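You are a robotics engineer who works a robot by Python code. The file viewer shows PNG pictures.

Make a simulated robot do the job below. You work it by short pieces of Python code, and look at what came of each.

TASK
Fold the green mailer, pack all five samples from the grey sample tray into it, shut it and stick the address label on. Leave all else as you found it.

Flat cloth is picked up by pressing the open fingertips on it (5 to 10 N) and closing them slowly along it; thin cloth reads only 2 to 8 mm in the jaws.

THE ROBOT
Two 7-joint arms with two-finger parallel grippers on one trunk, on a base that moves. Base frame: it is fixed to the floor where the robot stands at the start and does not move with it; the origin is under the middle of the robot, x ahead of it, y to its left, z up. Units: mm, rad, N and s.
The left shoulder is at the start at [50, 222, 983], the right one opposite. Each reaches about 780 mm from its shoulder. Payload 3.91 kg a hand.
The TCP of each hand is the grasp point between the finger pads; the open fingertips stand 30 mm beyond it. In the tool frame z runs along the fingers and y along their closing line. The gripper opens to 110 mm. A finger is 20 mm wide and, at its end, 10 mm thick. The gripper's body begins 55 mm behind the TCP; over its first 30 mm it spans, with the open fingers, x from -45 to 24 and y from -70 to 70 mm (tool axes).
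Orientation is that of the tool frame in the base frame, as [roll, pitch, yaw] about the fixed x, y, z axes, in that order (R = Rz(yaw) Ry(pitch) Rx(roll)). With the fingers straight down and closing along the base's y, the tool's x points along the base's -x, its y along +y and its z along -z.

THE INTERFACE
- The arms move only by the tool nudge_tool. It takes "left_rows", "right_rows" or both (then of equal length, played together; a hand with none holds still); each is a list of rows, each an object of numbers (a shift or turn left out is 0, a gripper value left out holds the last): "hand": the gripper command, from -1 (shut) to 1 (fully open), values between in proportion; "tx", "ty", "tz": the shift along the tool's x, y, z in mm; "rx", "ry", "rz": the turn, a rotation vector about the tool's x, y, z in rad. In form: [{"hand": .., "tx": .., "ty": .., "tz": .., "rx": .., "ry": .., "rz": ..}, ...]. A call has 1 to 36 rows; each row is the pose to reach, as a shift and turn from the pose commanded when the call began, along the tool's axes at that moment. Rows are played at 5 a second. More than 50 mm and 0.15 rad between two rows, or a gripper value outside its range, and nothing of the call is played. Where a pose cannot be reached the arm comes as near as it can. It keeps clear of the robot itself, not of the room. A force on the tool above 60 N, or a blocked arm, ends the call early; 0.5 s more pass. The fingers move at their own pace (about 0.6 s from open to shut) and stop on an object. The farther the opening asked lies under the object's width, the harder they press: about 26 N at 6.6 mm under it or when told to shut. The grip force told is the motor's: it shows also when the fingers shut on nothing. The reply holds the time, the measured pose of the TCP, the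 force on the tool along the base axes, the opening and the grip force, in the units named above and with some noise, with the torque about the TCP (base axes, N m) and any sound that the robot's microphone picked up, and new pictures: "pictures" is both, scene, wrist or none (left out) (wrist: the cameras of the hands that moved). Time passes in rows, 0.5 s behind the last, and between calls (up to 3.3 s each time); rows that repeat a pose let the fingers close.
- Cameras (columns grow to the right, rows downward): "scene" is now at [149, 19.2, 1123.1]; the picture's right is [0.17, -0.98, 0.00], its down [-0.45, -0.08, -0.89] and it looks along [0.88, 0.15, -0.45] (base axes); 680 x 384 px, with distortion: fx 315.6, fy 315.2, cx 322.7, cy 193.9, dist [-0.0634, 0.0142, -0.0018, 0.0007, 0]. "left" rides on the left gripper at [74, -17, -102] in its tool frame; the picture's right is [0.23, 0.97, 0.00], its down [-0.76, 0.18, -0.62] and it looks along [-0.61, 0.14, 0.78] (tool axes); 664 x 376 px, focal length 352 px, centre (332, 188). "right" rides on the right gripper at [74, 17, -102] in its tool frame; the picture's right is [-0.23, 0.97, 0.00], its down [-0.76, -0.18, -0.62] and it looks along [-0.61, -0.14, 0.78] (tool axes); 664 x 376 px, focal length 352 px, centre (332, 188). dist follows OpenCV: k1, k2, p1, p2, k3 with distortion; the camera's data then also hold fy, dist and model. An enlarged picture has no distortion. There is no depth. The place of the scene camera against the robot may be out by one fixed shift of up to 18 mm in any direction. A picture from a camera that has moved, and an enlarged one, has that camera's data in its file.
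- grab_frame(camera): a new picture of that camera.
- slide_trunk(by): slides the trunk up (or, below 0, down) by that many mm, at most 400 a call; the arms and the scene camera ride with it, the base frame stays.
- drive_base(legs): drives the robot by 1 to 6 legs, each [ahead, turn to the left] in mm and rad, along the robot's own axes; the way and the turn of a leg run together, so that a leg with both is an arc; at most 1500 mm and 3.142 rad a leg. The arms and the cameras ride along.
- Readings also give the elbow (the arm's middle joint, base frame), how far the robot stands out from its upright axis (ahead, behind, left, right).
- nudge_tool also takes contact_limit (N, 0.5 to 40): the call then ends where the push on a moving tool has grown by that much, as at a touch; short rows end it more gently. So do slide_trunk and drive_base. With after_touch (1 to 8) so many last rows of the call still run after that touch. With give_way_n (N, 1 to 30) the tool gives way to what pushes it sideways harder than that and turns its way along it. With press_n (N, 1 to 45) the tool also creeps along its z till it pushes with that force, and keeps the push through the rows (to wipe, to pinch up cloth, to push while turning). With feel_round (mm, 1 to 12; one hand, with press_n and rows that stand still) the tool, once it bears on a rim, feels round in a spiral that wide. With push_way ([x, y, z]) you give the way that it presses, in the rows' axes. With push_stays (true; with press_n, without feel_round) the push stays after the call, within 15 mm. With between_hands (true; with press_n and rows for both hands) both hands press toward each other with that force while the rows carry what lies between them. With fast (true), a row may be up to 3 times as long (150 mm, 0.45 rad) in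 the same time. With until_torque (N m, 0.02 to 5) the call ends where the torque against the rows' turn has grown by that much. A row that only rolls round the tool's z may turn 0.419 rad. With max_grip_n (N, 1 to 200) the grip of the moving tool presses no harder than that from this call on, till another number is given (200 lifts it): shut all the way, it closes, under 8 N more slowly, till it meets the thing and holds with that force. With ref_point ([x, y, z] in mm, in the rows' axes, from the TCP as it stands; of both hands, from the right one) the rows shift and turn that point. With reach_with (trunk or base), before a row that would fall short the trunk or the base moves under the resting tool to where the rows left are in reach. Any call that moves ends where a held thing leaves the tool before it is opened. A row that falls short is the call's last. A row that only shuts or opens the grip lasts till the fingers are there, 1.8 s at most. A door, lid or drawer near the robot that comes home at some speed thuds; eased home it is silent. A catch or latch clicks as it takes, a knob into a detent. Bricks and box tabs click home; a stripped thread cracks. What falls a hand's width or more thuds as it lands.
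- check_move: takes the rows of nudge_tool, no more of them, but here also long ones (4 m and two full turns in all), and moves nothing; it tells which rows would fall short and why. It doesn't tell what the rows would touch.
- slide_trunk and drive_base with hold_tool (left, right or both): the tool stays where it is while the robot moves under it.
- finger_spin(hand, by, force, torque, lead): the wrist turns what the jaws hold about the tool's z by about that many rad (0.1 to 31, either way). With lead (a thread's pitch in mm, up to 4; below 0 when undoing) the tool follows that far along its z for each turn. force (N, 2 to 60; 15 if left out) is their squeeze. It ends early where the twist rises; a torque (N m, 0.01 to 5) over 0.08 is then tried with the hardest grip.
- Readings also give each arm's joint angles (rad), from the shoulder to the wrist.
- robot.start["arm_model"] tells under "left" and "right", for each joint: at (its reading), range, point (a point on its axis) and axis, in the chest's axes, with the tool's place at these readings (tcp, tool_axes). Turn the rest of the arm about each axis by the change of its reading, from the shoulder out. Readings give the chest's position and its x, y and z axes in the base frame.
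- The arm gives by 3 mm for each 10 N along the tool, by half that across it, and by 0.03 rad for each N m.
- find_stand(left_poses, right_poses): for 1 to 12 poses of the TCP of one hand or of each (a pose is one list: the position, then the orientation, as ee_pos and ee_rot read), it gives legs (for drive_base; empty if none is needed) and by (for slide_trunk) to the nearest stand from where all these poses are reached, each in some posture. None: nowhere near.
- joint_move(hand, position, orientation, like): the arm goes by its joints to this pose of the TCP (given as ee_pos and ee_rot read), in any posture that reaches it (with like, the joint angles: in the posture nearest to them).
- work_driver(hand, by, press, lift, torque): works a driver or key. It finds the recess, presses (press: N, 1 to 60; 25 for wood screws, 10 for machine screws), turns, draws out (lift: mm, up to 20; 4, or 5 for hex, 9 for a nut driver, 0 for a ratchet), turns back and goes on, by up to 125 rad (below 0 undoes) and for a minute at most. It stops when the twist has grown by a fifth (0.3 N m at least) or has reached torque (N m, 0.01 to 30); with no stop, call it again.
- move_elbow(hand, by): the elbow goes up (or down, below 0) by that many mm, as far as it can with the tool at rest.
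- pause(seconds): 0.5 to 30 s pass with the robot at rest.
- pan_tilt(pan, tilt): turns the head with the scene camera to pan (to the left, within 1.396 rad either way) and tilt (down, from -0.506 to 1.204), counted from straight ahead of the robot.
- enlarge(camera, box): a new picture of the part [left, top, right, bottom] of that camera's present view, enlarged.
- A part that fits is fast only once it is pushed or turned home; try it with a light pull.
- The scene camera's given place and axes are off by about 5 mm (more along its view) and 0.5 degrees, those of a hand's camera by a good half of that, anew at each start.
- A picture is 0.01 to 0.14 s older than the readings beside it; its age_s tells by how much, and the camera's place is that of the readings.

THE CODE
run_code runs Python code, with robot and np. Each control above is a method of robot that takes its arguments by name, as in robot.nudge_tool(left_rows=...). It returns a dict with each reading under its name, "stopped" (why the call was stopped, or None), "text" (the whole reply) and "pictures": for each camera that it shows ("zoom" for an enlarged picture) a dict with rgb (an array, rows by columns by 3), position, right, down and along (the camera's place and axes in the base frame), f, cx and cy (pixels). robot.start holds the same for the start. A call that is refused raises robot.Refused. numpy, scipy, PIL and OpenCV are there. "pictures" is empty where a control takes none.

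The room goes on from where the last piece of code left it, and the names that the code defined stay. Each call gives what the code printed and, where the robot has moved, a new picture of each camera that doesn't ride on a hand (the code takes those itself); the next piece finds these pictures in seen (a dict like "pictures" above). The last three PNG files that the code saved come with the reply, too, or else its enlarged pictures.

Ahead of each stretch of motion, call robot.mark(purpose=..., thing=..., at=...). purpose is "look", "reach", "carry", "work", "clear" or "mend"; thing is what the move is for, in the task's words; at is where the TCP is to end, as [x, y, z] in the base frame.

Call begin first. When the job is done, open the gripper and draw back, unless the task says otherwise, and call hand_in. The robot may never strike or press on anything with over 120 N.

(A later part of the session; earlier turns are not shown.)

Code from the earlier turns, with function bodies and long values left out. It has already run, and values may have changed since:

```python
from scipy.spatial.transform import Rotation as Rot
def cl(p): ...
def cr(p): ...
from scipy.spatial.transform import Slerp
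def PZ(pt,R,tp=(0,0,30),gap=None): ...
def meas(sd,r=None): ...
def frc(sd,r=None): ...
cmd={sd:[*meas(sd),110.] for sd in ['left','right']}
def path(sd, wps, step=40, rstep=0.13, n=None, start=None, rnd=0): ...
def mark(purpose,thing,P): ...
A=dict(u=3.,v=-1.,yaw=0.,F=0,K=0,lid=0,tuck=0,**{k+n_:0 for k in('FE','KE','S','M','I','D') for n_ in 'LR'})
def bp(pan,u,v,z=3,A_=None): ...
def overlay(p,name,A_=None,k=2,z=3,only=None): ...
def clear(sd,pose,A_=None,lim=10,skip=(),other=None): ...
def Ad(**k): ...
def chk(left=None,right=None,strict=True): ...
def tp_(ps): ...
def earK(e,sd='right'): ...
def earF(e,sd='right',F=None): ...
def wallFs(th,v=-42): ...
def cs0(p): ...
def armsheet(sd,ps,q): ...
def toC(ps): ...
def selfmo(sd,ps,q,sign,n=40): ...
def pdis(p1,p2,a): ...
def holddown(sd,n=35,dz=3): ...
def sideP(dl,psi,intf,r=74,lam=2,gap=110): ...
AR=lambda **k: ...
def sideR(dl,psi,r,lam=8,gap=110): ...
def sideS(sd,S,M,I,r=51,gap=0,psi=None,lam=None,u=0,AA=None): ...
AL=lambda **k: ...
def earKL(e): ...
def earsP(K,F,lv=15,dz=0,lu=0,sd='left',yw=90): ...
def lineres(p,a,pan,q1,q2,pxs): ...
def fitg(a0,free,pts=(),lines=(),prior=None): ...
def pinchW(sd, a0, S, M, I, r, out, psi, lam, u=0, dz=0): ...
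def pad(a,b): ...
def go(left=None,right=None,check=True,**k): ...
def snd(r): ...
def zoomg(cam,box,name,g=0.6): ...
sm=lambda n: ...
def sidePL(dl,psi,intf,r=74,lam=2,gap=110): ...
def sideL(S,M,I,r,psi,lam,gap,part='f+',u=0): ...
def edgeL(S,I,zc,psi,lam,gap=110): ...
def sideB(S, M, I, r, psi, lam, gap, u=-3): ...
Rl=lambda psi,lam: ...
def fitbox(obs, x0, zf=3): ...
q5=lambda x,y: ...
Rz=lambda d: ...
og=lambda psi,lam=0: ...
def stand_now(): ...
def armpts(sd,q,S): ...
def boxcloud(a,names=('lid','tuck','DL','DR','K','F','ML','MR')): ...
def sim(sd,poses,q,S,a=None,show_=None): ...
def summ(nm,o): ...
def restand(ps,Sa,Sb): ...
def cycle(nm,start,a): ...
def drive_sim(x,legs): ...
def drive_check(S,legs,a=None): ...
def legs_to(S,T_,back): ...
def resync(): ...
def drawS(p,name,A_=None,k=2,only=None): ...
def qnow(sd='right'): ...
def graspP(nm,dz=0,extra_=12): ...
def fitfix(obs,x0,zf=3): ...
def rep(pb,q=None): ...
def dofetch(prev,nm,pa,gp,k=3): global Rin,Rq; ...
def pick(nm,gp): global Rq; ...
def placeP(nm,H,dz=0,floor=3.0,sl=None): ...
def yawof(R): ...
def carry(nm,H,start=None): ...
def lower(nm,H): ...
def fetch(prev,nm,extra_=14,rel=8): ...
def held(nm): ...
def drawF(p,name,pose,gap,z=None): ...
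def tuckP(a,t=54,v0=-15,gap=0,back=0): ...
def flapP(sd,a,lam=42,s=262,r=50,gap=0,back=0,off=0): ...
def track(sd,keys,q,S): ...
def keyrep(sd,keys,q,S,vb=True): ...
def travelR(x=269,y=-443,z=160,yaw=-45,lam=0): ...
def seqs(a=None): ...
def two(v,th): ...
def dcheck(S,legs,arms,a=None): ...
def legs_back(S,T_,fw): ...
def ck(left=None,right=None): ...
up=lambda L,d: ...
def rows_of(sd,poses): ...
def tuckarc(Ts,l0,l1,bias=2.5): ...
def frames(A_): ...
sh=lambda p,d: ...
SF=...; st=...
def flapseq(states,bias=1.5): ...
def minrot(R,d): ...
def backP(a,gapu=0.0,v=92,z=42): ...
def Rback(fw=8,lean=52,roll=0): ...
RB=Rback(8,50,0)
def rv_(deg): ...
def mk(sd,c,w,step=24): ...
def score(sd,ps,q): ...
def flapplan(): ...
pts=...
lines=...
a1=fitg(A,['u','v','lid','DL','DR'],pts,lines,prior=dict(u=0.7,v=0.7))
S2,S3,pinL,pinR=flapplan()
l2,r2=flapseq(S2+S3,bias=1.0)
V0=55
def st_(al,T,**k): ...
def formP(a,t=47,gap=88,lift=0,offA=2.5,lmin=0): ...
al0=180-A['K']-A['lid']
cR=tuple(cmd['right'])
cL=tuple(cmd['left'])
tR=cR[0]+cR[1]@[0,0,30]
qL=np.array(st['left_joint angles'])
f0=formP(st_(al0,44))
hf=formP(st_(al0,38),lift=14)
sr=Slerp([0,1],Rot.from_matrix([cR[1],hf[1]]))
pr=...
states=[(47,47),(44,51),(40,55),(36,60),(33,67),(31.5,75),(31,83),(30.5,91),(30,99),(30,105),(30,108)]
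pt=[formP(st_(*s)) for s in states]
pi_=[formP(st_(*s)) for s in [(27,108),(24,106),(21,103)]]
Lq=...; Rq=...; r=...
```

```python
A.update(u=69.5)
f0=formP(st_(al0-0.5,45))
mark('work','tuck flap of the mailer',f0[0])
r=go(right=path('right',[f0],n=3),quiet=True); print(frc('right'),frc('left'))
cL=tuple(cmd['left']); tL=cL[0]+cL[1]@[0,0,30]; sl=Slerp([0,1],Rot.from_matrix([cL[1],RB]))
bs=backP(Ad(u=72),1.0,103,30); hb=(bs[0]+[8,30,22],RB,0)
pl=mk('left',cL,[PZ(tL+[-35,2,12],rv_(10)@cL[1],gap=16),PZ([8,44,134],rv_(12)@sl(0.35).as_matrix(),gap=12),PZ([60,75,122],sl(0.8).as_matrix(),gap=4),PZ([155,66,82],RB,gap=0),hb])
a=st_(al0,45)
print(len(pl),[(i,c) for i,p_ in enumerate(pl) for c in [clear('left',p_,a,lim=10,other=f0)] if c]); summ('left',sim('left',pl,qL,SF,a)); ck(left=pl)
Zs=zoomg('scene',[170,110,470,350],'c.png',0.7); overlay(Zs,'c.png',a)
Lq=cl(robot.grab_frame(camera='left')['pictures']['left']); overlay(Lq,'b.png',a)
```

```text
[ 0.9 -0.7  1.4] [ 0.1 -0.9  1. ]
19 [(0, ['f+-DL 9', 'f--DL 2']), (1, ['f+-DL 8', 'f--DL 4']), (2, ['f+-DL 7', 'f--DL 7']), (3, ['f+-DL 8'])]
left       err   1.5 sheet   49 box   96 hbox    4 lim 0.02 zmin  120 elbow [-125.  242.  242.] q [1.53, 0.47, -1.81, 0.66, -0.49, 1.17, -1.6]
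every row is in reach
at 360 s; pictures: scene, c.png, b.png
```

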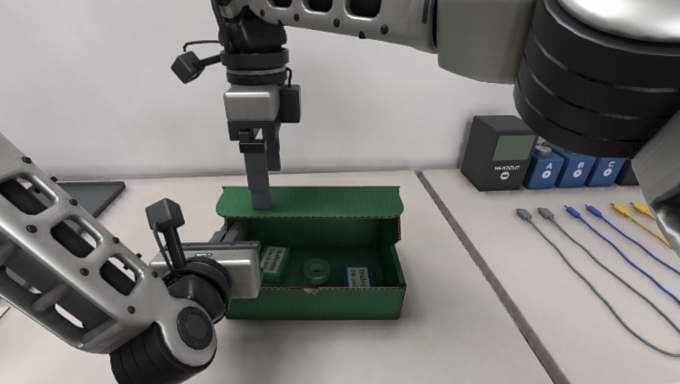

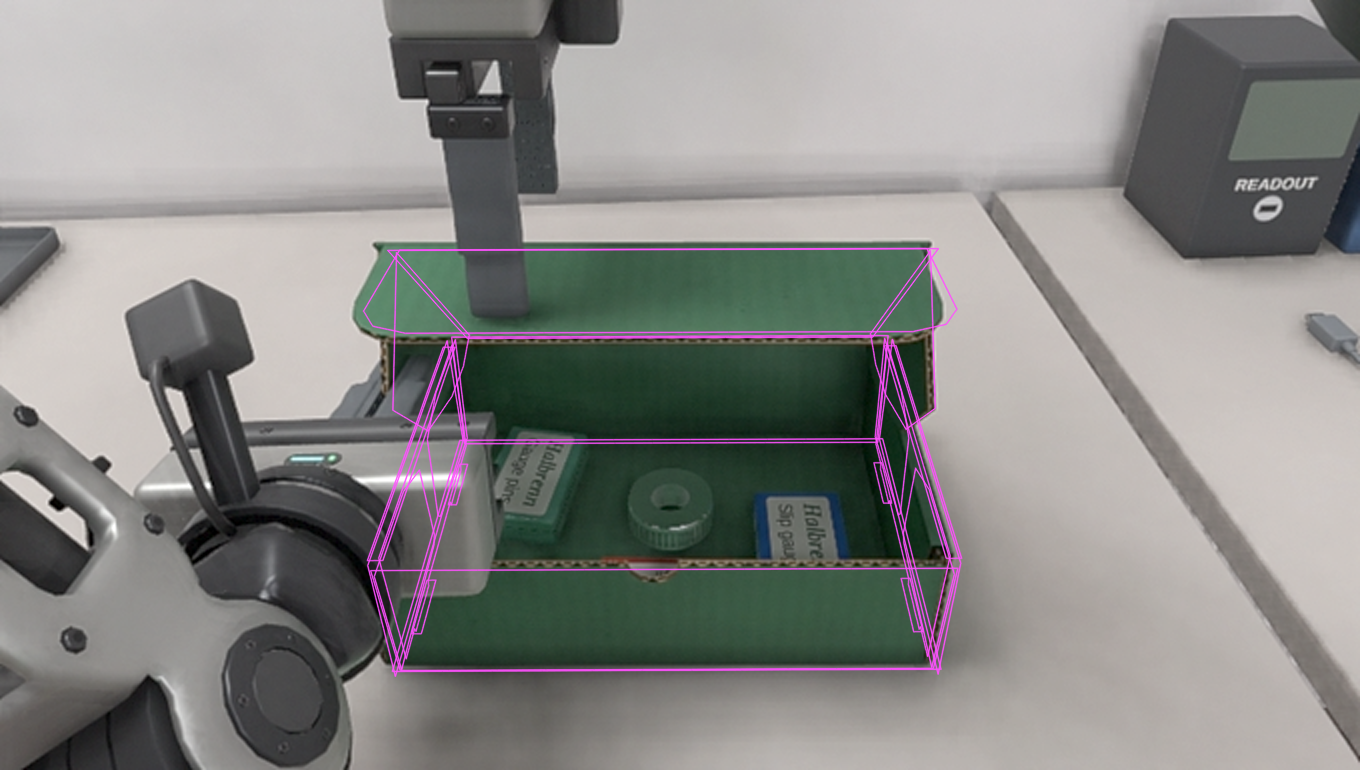

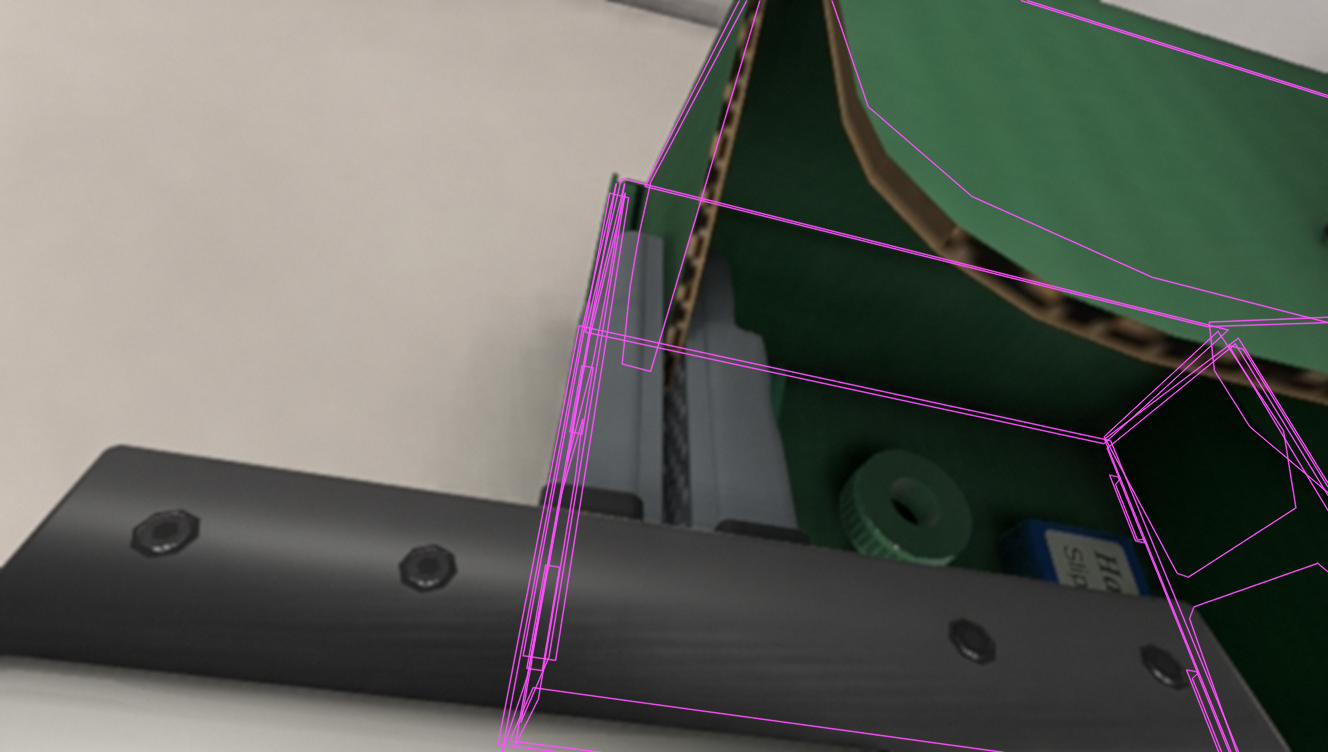

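```python
mark('reach','back wall of the mailer',bs[0])
r=go(left=pl); print(snd(r))
a=st_(al0-0.5,47)
Rq=cr(robot.grab_frame(camera='right')['pictures']['right']); overlay(Rq,'a.png',a)
Lq=cl(robot.grab_frame(camera='left')['pictures']['left']); overlay(Lq,'b.png',a)
Zs=zoomg('scene',[170,110,470,350],'c.png',0.7); overlay(Zs,'c.png',a)
```

```text
t 364.9 stopped: None []
 left: tip [187.8  43.9  52.5] cmd-meas [ 0.4 -2.  -1.7] ang 0.3 F [-0.5  0.4 -0.4] gap 0.0 grip 19.9 elbow [-124.4  237.6  238.2]
 right: tip [ 49.5 -36.1 195.3] cmd-meas [ 3.   0.7 -1.7] ang 0.1 F [ 1.4 -1.3  0.6] gap 87.3 grip 0.1 elbow [-141.9 -247.2  383.2]
[]
at 365 s; pictures: scene, a.png, b.png, c.png
```

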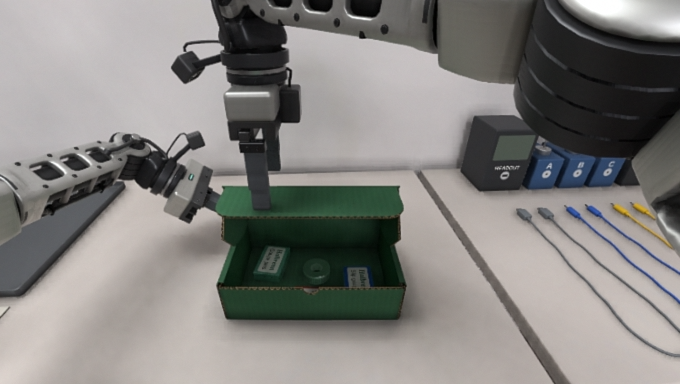

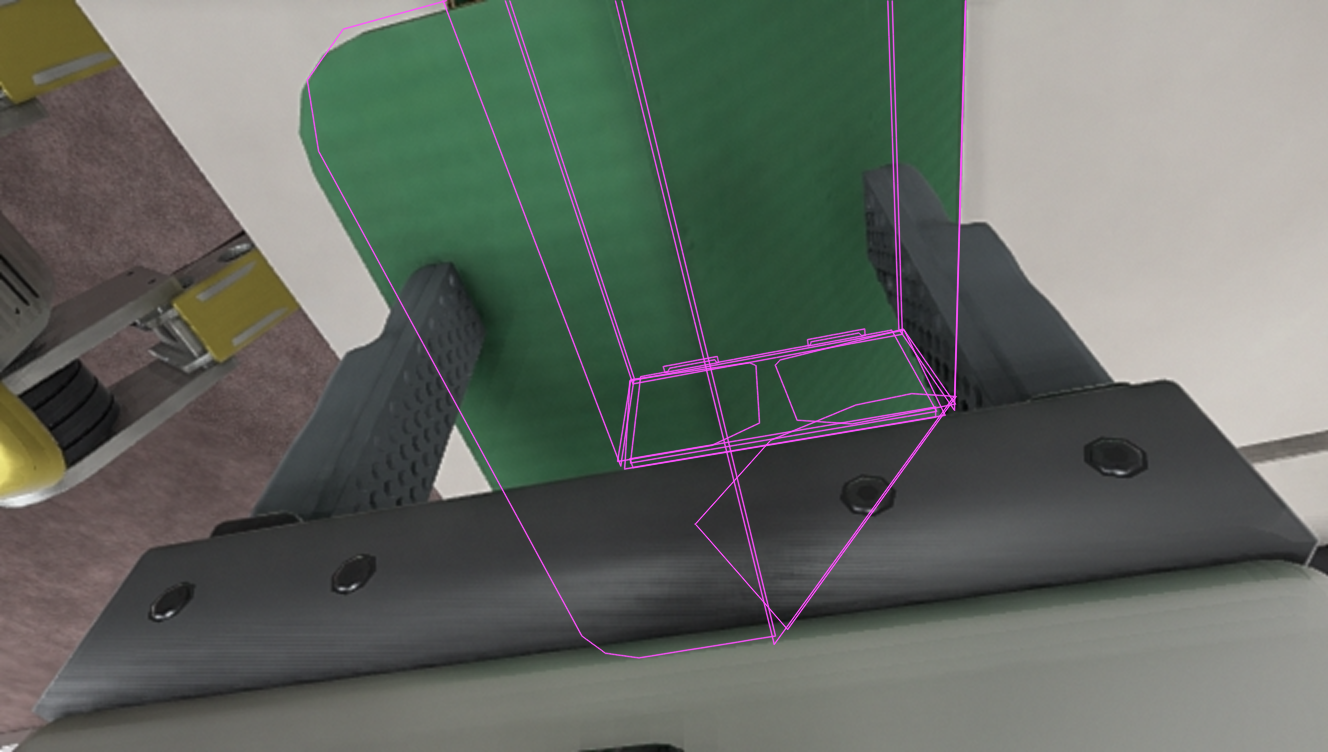

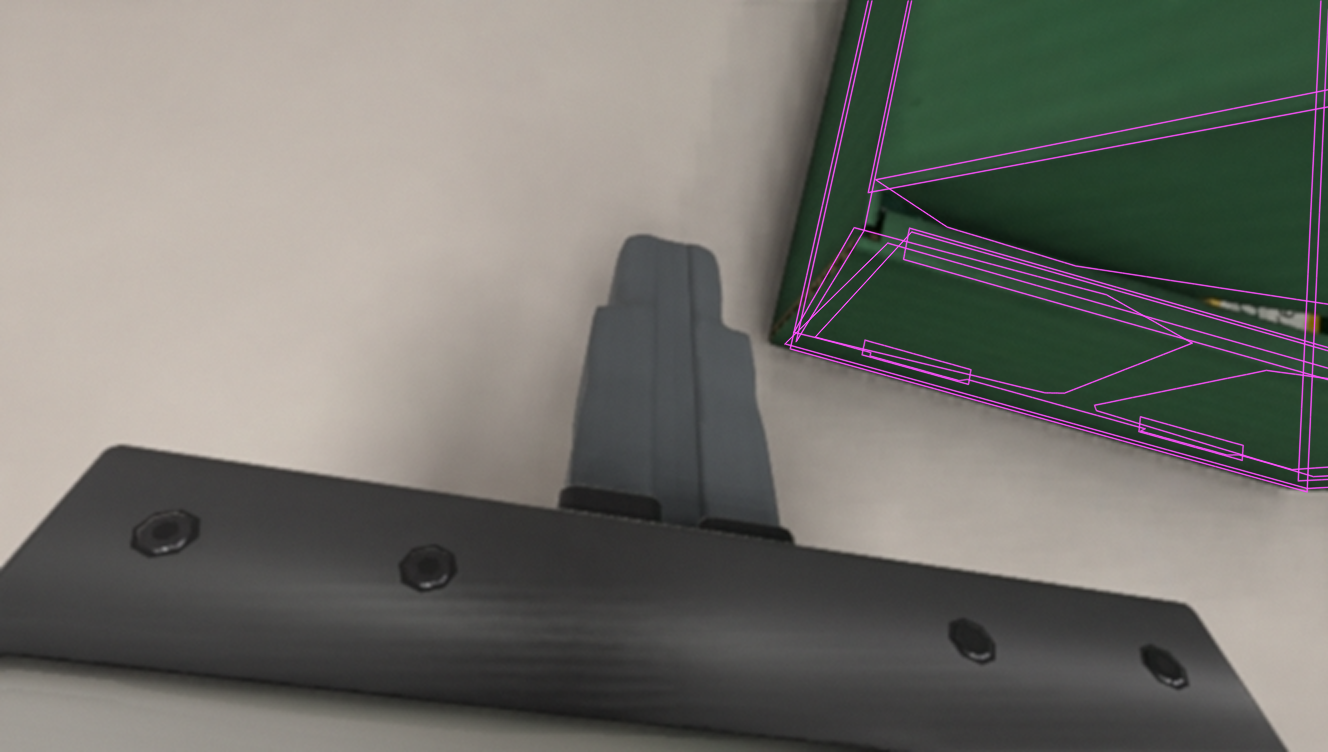

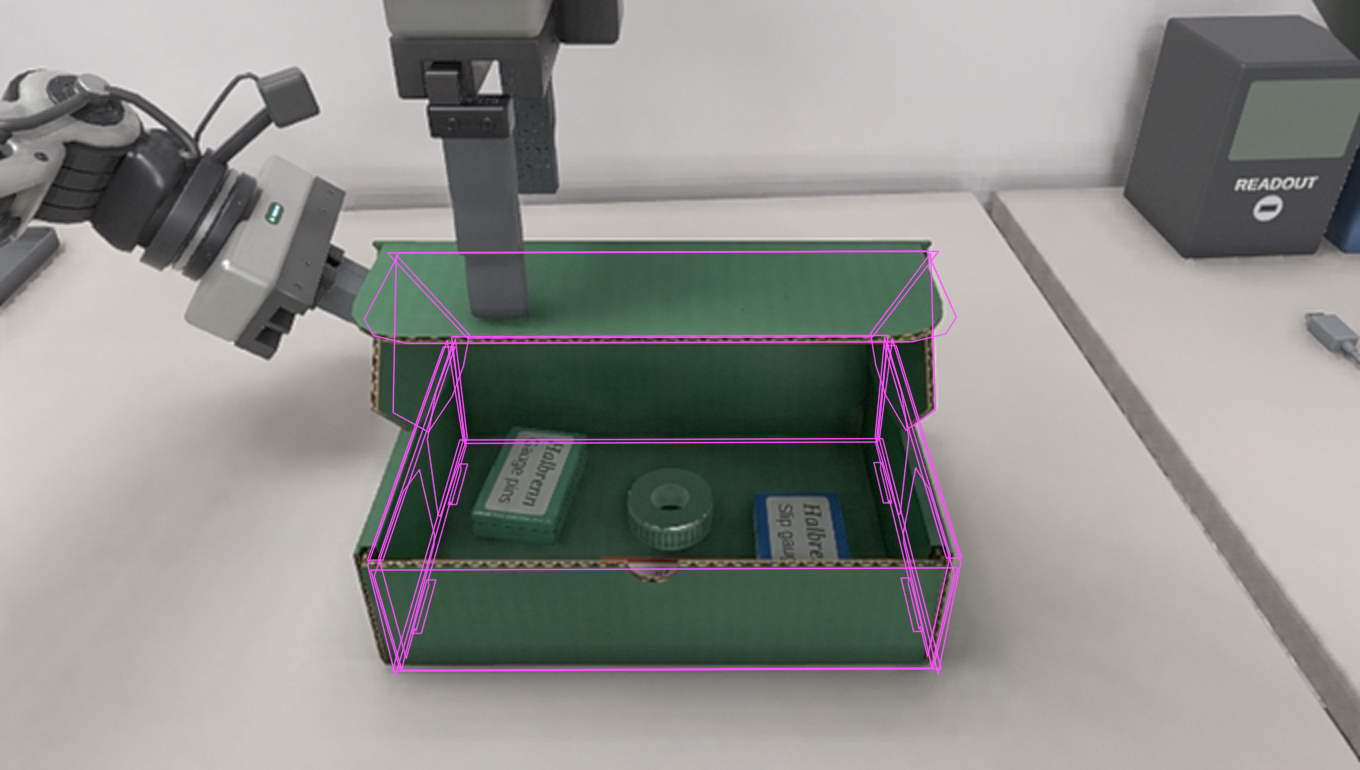

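```python
Zl=zoomg('left',[360,60,560,190],'b.png',0.55)
a2=fitg(a,['u','v','yaw','K','lid','tuck'],[(Zs,'F',(-150.5,122.5,1.5),(362,562)),(Zs,'F',(-150.5,-122.5,1.5),(951,564)),(Zs,'F',(-78.5,122.5,0),(385,662)),(Zs,'lid',(304,-114,1.5),(931,243)),(Zs,'lid',(304,114,1.5),(374,243)),(Zs,'DL',(275,177,1.5),(373,408)),(Zs,'DR',(275,-177,1.5),(931,410))],[(Zs,'tuck',(371,-90,1.5),(371,90,1.5),[(420,339),(890,340)])],prior=dict(K=0.3))
```

```text
{'u': 73.8, 'v': -86.4, 'yaw': -0.9, 'K': 91.8, 'lid': 37.5, 'tuck': 51.0} res [-0.5  0.1 -3.2  0.5  2.8  1.6 -0.4  0.4  0.6 -0.2  0.9 -0.1  0.1 -0.1 -0.1  0.1]
at 365 s; pictures: b.png
```

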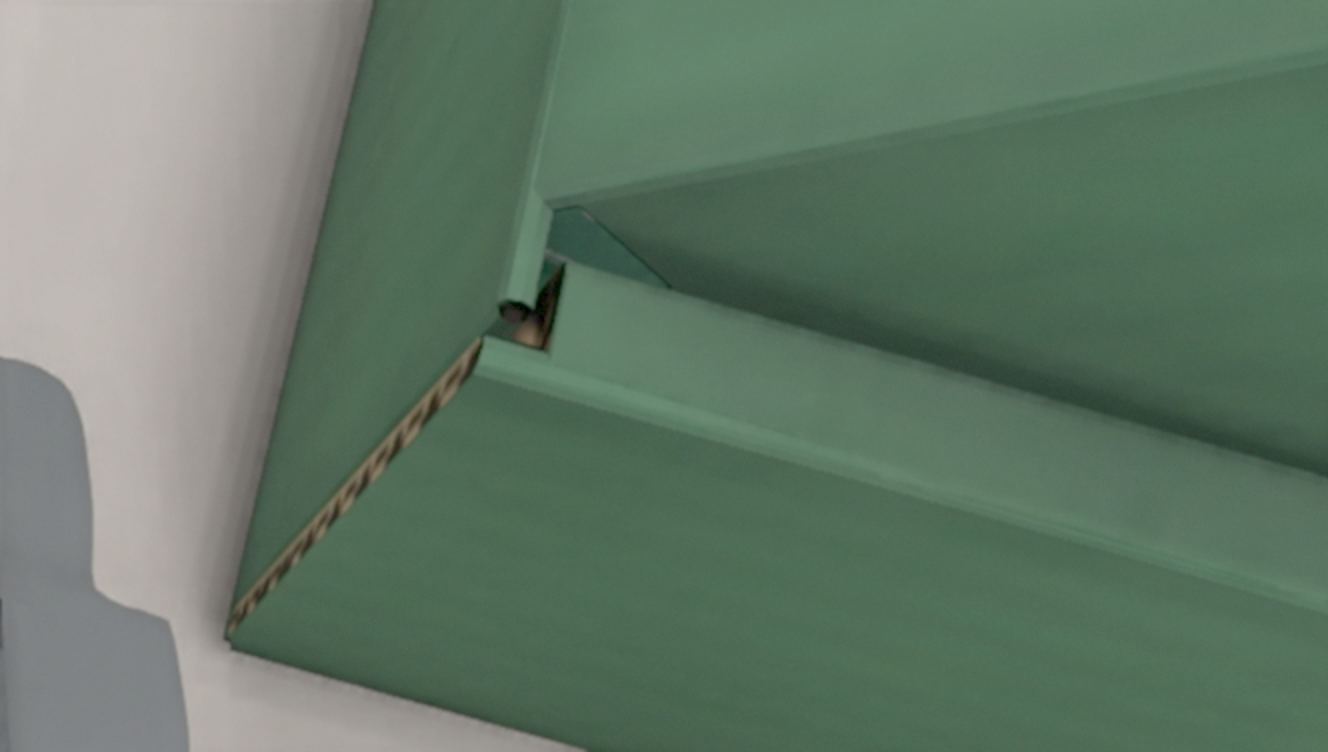

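```python
a3=fitg(dict(a2,v=-90.3),['u','v','K','lid','tuck'],[(Zl,'K',(151,122.5,1.5),(517,311))],[(Zl,'base',(80,126,0.5),(80,0,0.5),[(372,2),(300,315),(234,595)]),(Zl,'base',(78,127,0.5),(0,127,0.5),[(235,649),(585,749)]),(Zl,'lid',(160,115,0.5),(304,115,0.5),[(600,195),(1320,50)]),(Rq,'tuck',(371,-90,0),(371,60,0),[(315,175),(385,305),(495,488)])])
overlay(Zl,'b.png',a3); overlay(Rq,'a.png',a3)
print('alpha',180-a3['K']-a3['lid'],'hinge',bp('K',151,0,1.5,a3),'crease',bp('lid',304,V0,0,a3))
P,R=meas('right'); pB=P+R@[0,-43.6,30]; print('B',pB,np.linalg.inv(frames(a3)['tuck'])@np.r_[pB,1])
```

```text
{'u': 73.0, 'v': -90.6, 'K': 90.0, 'lid': 40.8, 'tuck': 50.2} res [ 2.6 -1.7 -1.8  0.3  1.4 -4.5 -4.8  4.9 -0.4 -1.1 -1.4  3.2]
alpha 49.25511546079556 hinge [151.5 -91.9  74. ] crease [ 53.7 -35.3 190.9]
B [  5.9 -35.8 195.3] [350.5  53.7  -4.7   1. ]
at 365 s; pictures: b.png, a.png
```

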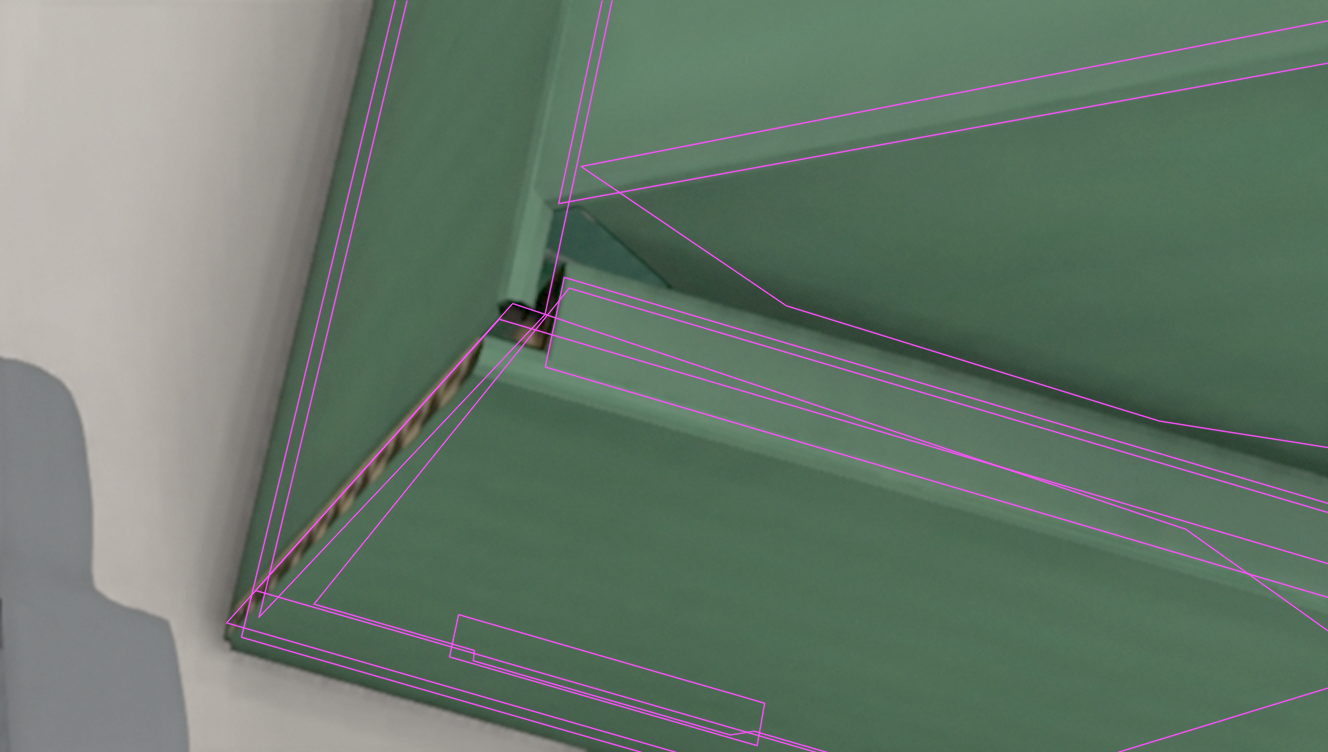

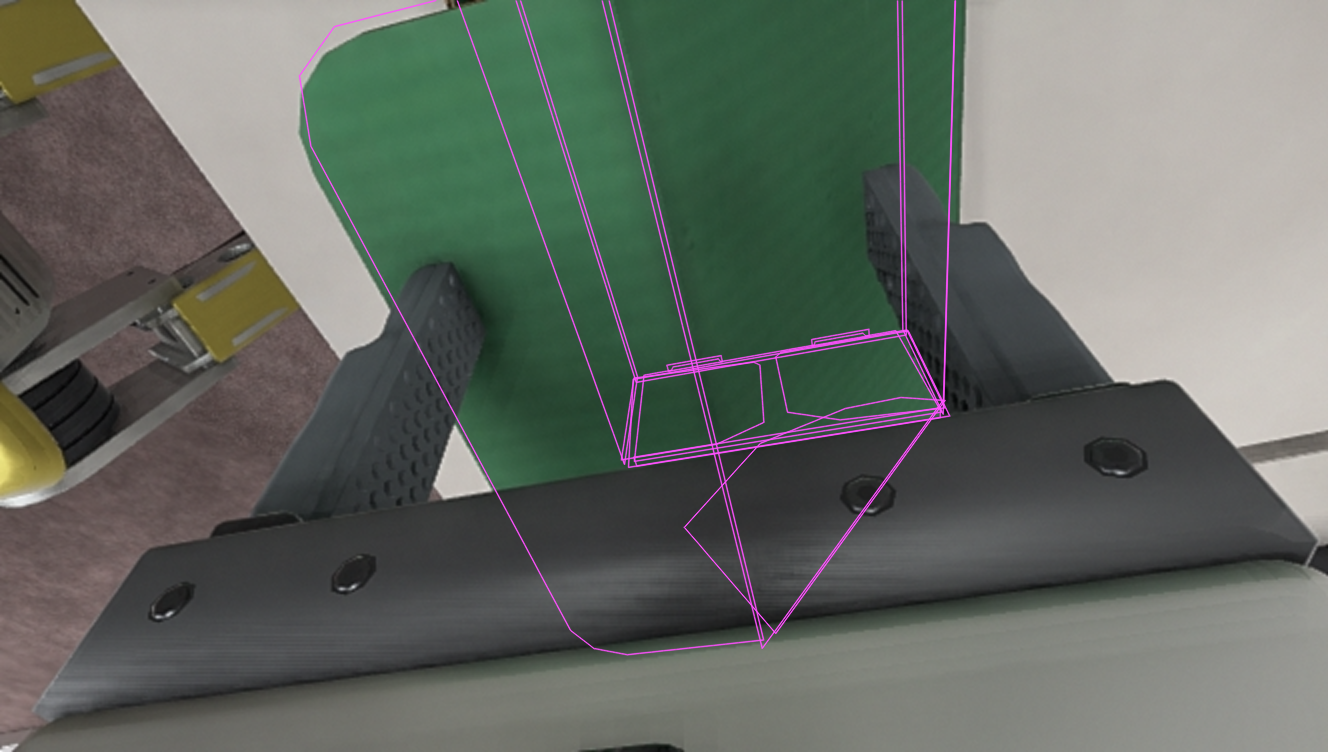

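```python
A.update(a3); A.update(K=89.5)
bs=backP(A,0.3,103,30)
states=[(48.5,49),(46.5,51),(43.5,53.5),(40,57),(36.5,62),(34,68),(32.5,75),(31.5,83),(31,91),(30.5,99),(30,105),(30,109),(30,110)]
pt=[tuple(cmd['right'])]*2+[formP(st_(*s)) for s in states]
pl=path('left',[(bs[0]+[4,8,6],RB,0),bs],n=4)
print((bs[0]+RB@[0,0,30]).round(1),[np.round(p_[0]+p_[1]@[0,-44,30],1).tolist() for p_ in pt[1:4]])
mark('work','tuck flap of the mailer',pt[-1][0])
r=go(left=pl,right=pt); print(snd(r))
a=st_(30,106)
Rq=cr(robot.grab_frame(camera='right')['pictures']['right']); overlay(Rq,'a.png',a)
Lq=cl(robot.grab_frame(camera='left')['pictures']['left']); overlay(Lq,'b.png',a)
Zs=zoomg('scene',[190,170,430,340],'c.png',0.6)
```

```text
[177.6  10.7  31.3] [[8.5, -35.1, 193.6], [4.7, -34.5, 189.7], [0.8, -34.4, 182.8]]
t 368.2 stopped: None []
 left: tip [178.2  11.9  31.7] cmd-meas [-0.6 -1.2 -0.4] ang 0.2 F [2.5 0.8 0. ] gap 0.0 grip 20.1 elbow [-124.1  242.4  231.9]
 right: tip [ 51.7 -35.3 109.3] cmd-meas [ 3. -0. -2.] ang 0.2 F [-3.5 -0.5  4.5] gap 87.8 grip 1.5 elbow [-125.9 -269.5  362.7]
[]
at 368 s; pictures: scene, a.png, b.png, c.png
```

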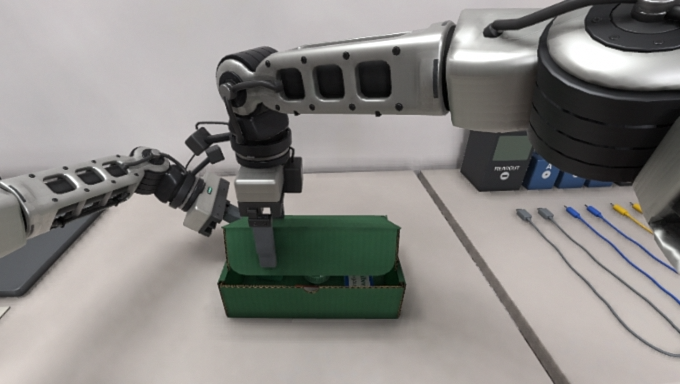

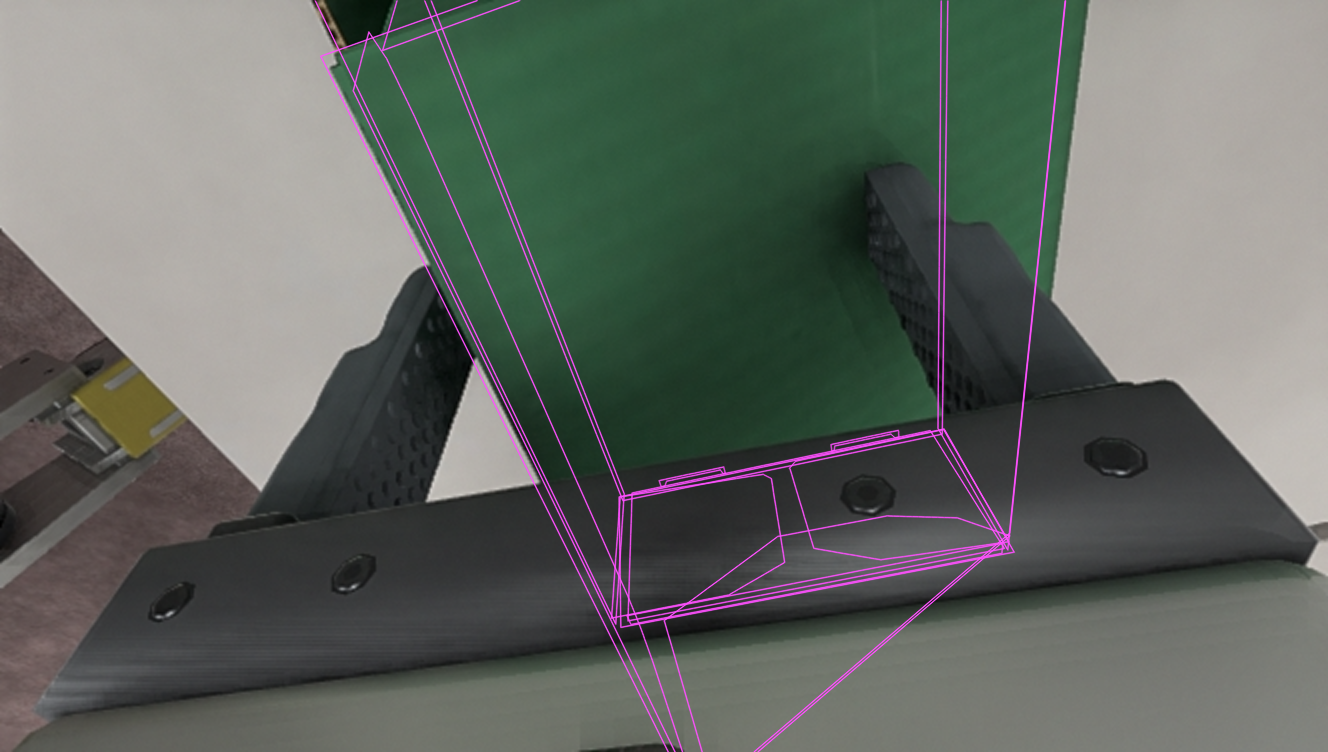

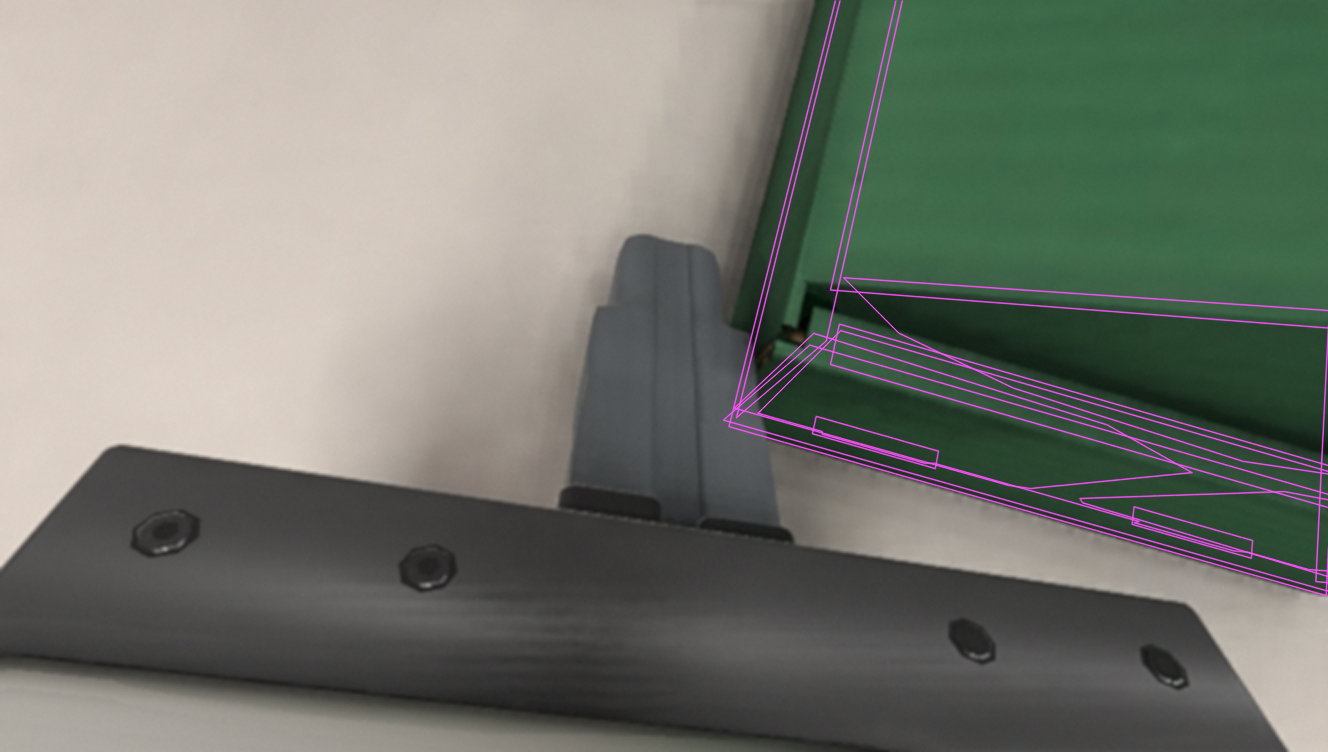

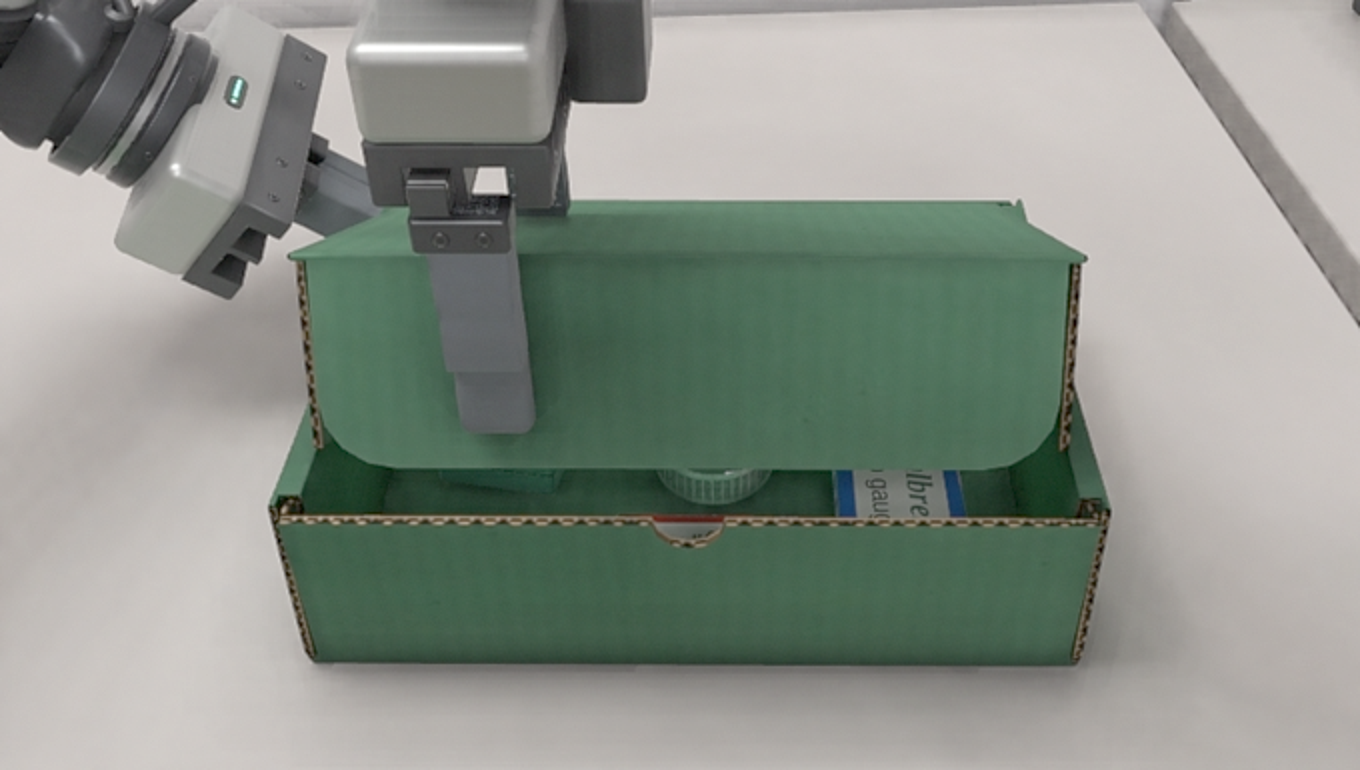

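```python
a2=fitg(dict(a,u=76),['u','v','yaw','F','K','lid','tuck'],[(Zs,'F',(-150.5,122.5,1.5),(281,519)),(Zs,'F',(-150.5,-122.5,1.5),(1102,522)),(Zs,'F',(-78.5,122.5,0),(318,660)),(Zs,'F',(-78.5,-122.5,0),(1073,664)),(Zs,'lid',(304,114,1.5),(290,258)),(Zs,'lid',(304,-114,1.5),(1086,260)),(Zs,'DL',(275,177,1.5),(319,447)),(Zs,'DR',(275,-177,1.5),(1065,448)),(Zs,'K',(151,-122.5,1.5),(1020,203))],[(Zs,'tuck',(371,-90,0),(371,90,0),[(400,467),(980,469)])],prior=dict(K=0.3,F=0.5))
a3=fitg(dict(a2,v=a2['v']-3.8),['u','K','lid'],[(Lq,'K',(151,122.5,1.5),(790,327)),(Rq,'lid',(304,114,1.0),(329,66))],[(Lq,'base',(80,126,0.5),(80,0,0.5),[(815,2),(735,320)]),(Rq,'lid',(304,-90,-0.5),(304,100,-0.5),[(385,170),(540,480)]),(Rq,'F',(-150.5,122,1.5),(-150.5,0,1.5),[(322,3),(342,45)])],prior=dict(K=0.3))
for a_ in (a2,a3):
    Ti=np.linalg.inv(frames(a_)['base']); print('alpha',round(180-a_['K']-a_['lid'],1),'tuck tip',(Ti@np.r_[bp('tuck',371,0,0,a_),1])[:3].round(1),'rim inner',(Ti@np.r_[bp('F',-150.5,0,3,a_),1])[:3].round(1))
P,R=meas('right'); pB=P+R@[0,-43.9,30]; pA=P+R@[0,43.9,30]
print('B',(np.linalg.inv(frames(a3)['tuck'])@np.r_[pB,1]).round(1),'A',(np.linalg.inv(frames(a3)['lid'])@np.r_[pA,1]).round(1))
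overlay(Zs,'c.png',a2)
```

```text
{'u': 77.7, 'v': -87.7, 'yaw': -1.0, 'F': 85.5, 'K': 90.7, 'lid': 59.7, 'tuck': 104.5} res [ 0.1 -0.2 -0.6  0.3  2.3  0.7 -2.2  0.8  1.7 -0.2 -0.2  0.2 -0.2 -0.5  1.4  0.7 -3.   0.9 -0.2  0.2]
{'u': 76.4, 'K': 90.5, 'lid': 62.3} res [ 6.7  0.4  1.9 -5.9 -0.4  0.6 -2.4 -0.6 -0.1 -0.1]
alpha 29.5 tuck tip [-74.4  -0.   85.1] rim inner [-82.6  -0.   73.4]
alpha 27.2 tuck tip [-74.5   0.   79. ] rim inner [-82.6   0.   73.4]
B [343.   55.7  -1.2   1. ] A [221.4  55.9  -4.9   1. ]
at 368 s; pictures: c.png
```

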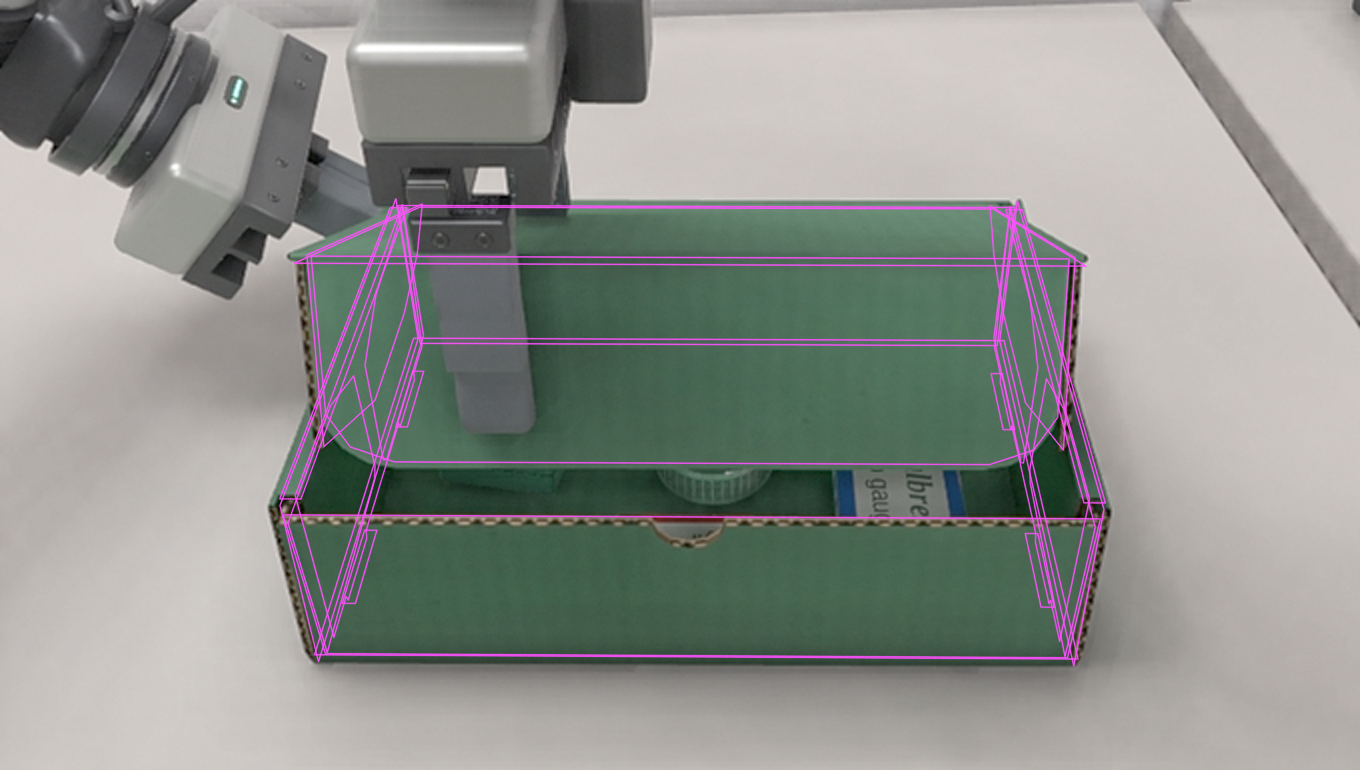

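```python
A.update(a3); A.update(u=76.6,lid=61,tuck=104.5,DL=88,DR=88)
Hg=bp('K',151,0,1.5,A); ax=frames(A)['base'][:3,1]
def about(p,deg,du=0):
    Rr_=Rot.from_rotvec(-ax*np.radians(deg)).as_matrix(); return (Hg+Rr_@(p[0]-Hg)+[du,0,0],Rr_@p[1],p[2])
c0=tuple(cmd['right'])
pi_=[about(c0,d,min(d,2)*0.6) for d in (0.8,2.4,4.4,6.4,8.4,9.8,10.3)]
print([(p_[0]+p_[1]@[0,-54,30]-[A['u'],A['v'],0]).round().tolist() for p_ in pi_[-2:]],clear('right',pi_[-1],Ad(lid=71.3),lim=6,other=tuple(cmd['left'])))
mark('work','tuck flap of the mailer',pi_[-1][0])
r=go(right=pi_); print(snd(r))
a=Ad(lid=71.3)
Rq=cr(robot.grab_frame(camera='right')['pictures']['right']); overlay(Rq,'a.png',a)
Zs=zoomg('scene',[190,170,430,340],'c.png',0.6)
```

```text
[[-77.0, 57.0, 77.0], [-77.0, 57.0, 76.0]] ['f+-lid 4', 'f--F 5', 'f--tuck -1']
t 369.8 stopped: None []
 left: tip [178.1  11.9  31.7] cmd-meas [-0.6 -1.2 -0.4] ang 0.3 F [ 2.7  0.6 -0.3] gap 0.0 grip 19.8 elbow [-124.1  242.4  231.9]
 right: tip [ 48.5 -34.2  90.2] cmd-meas [ 3.1 -0.9 -1.4] ang 0.3 F [-3.3 -0.8  2.2] gap 87.7 grip 1.8 elbow [-133.6 -283.8  378.4]
[]
at 370 s; pictures: scene, a.png, c.png
```

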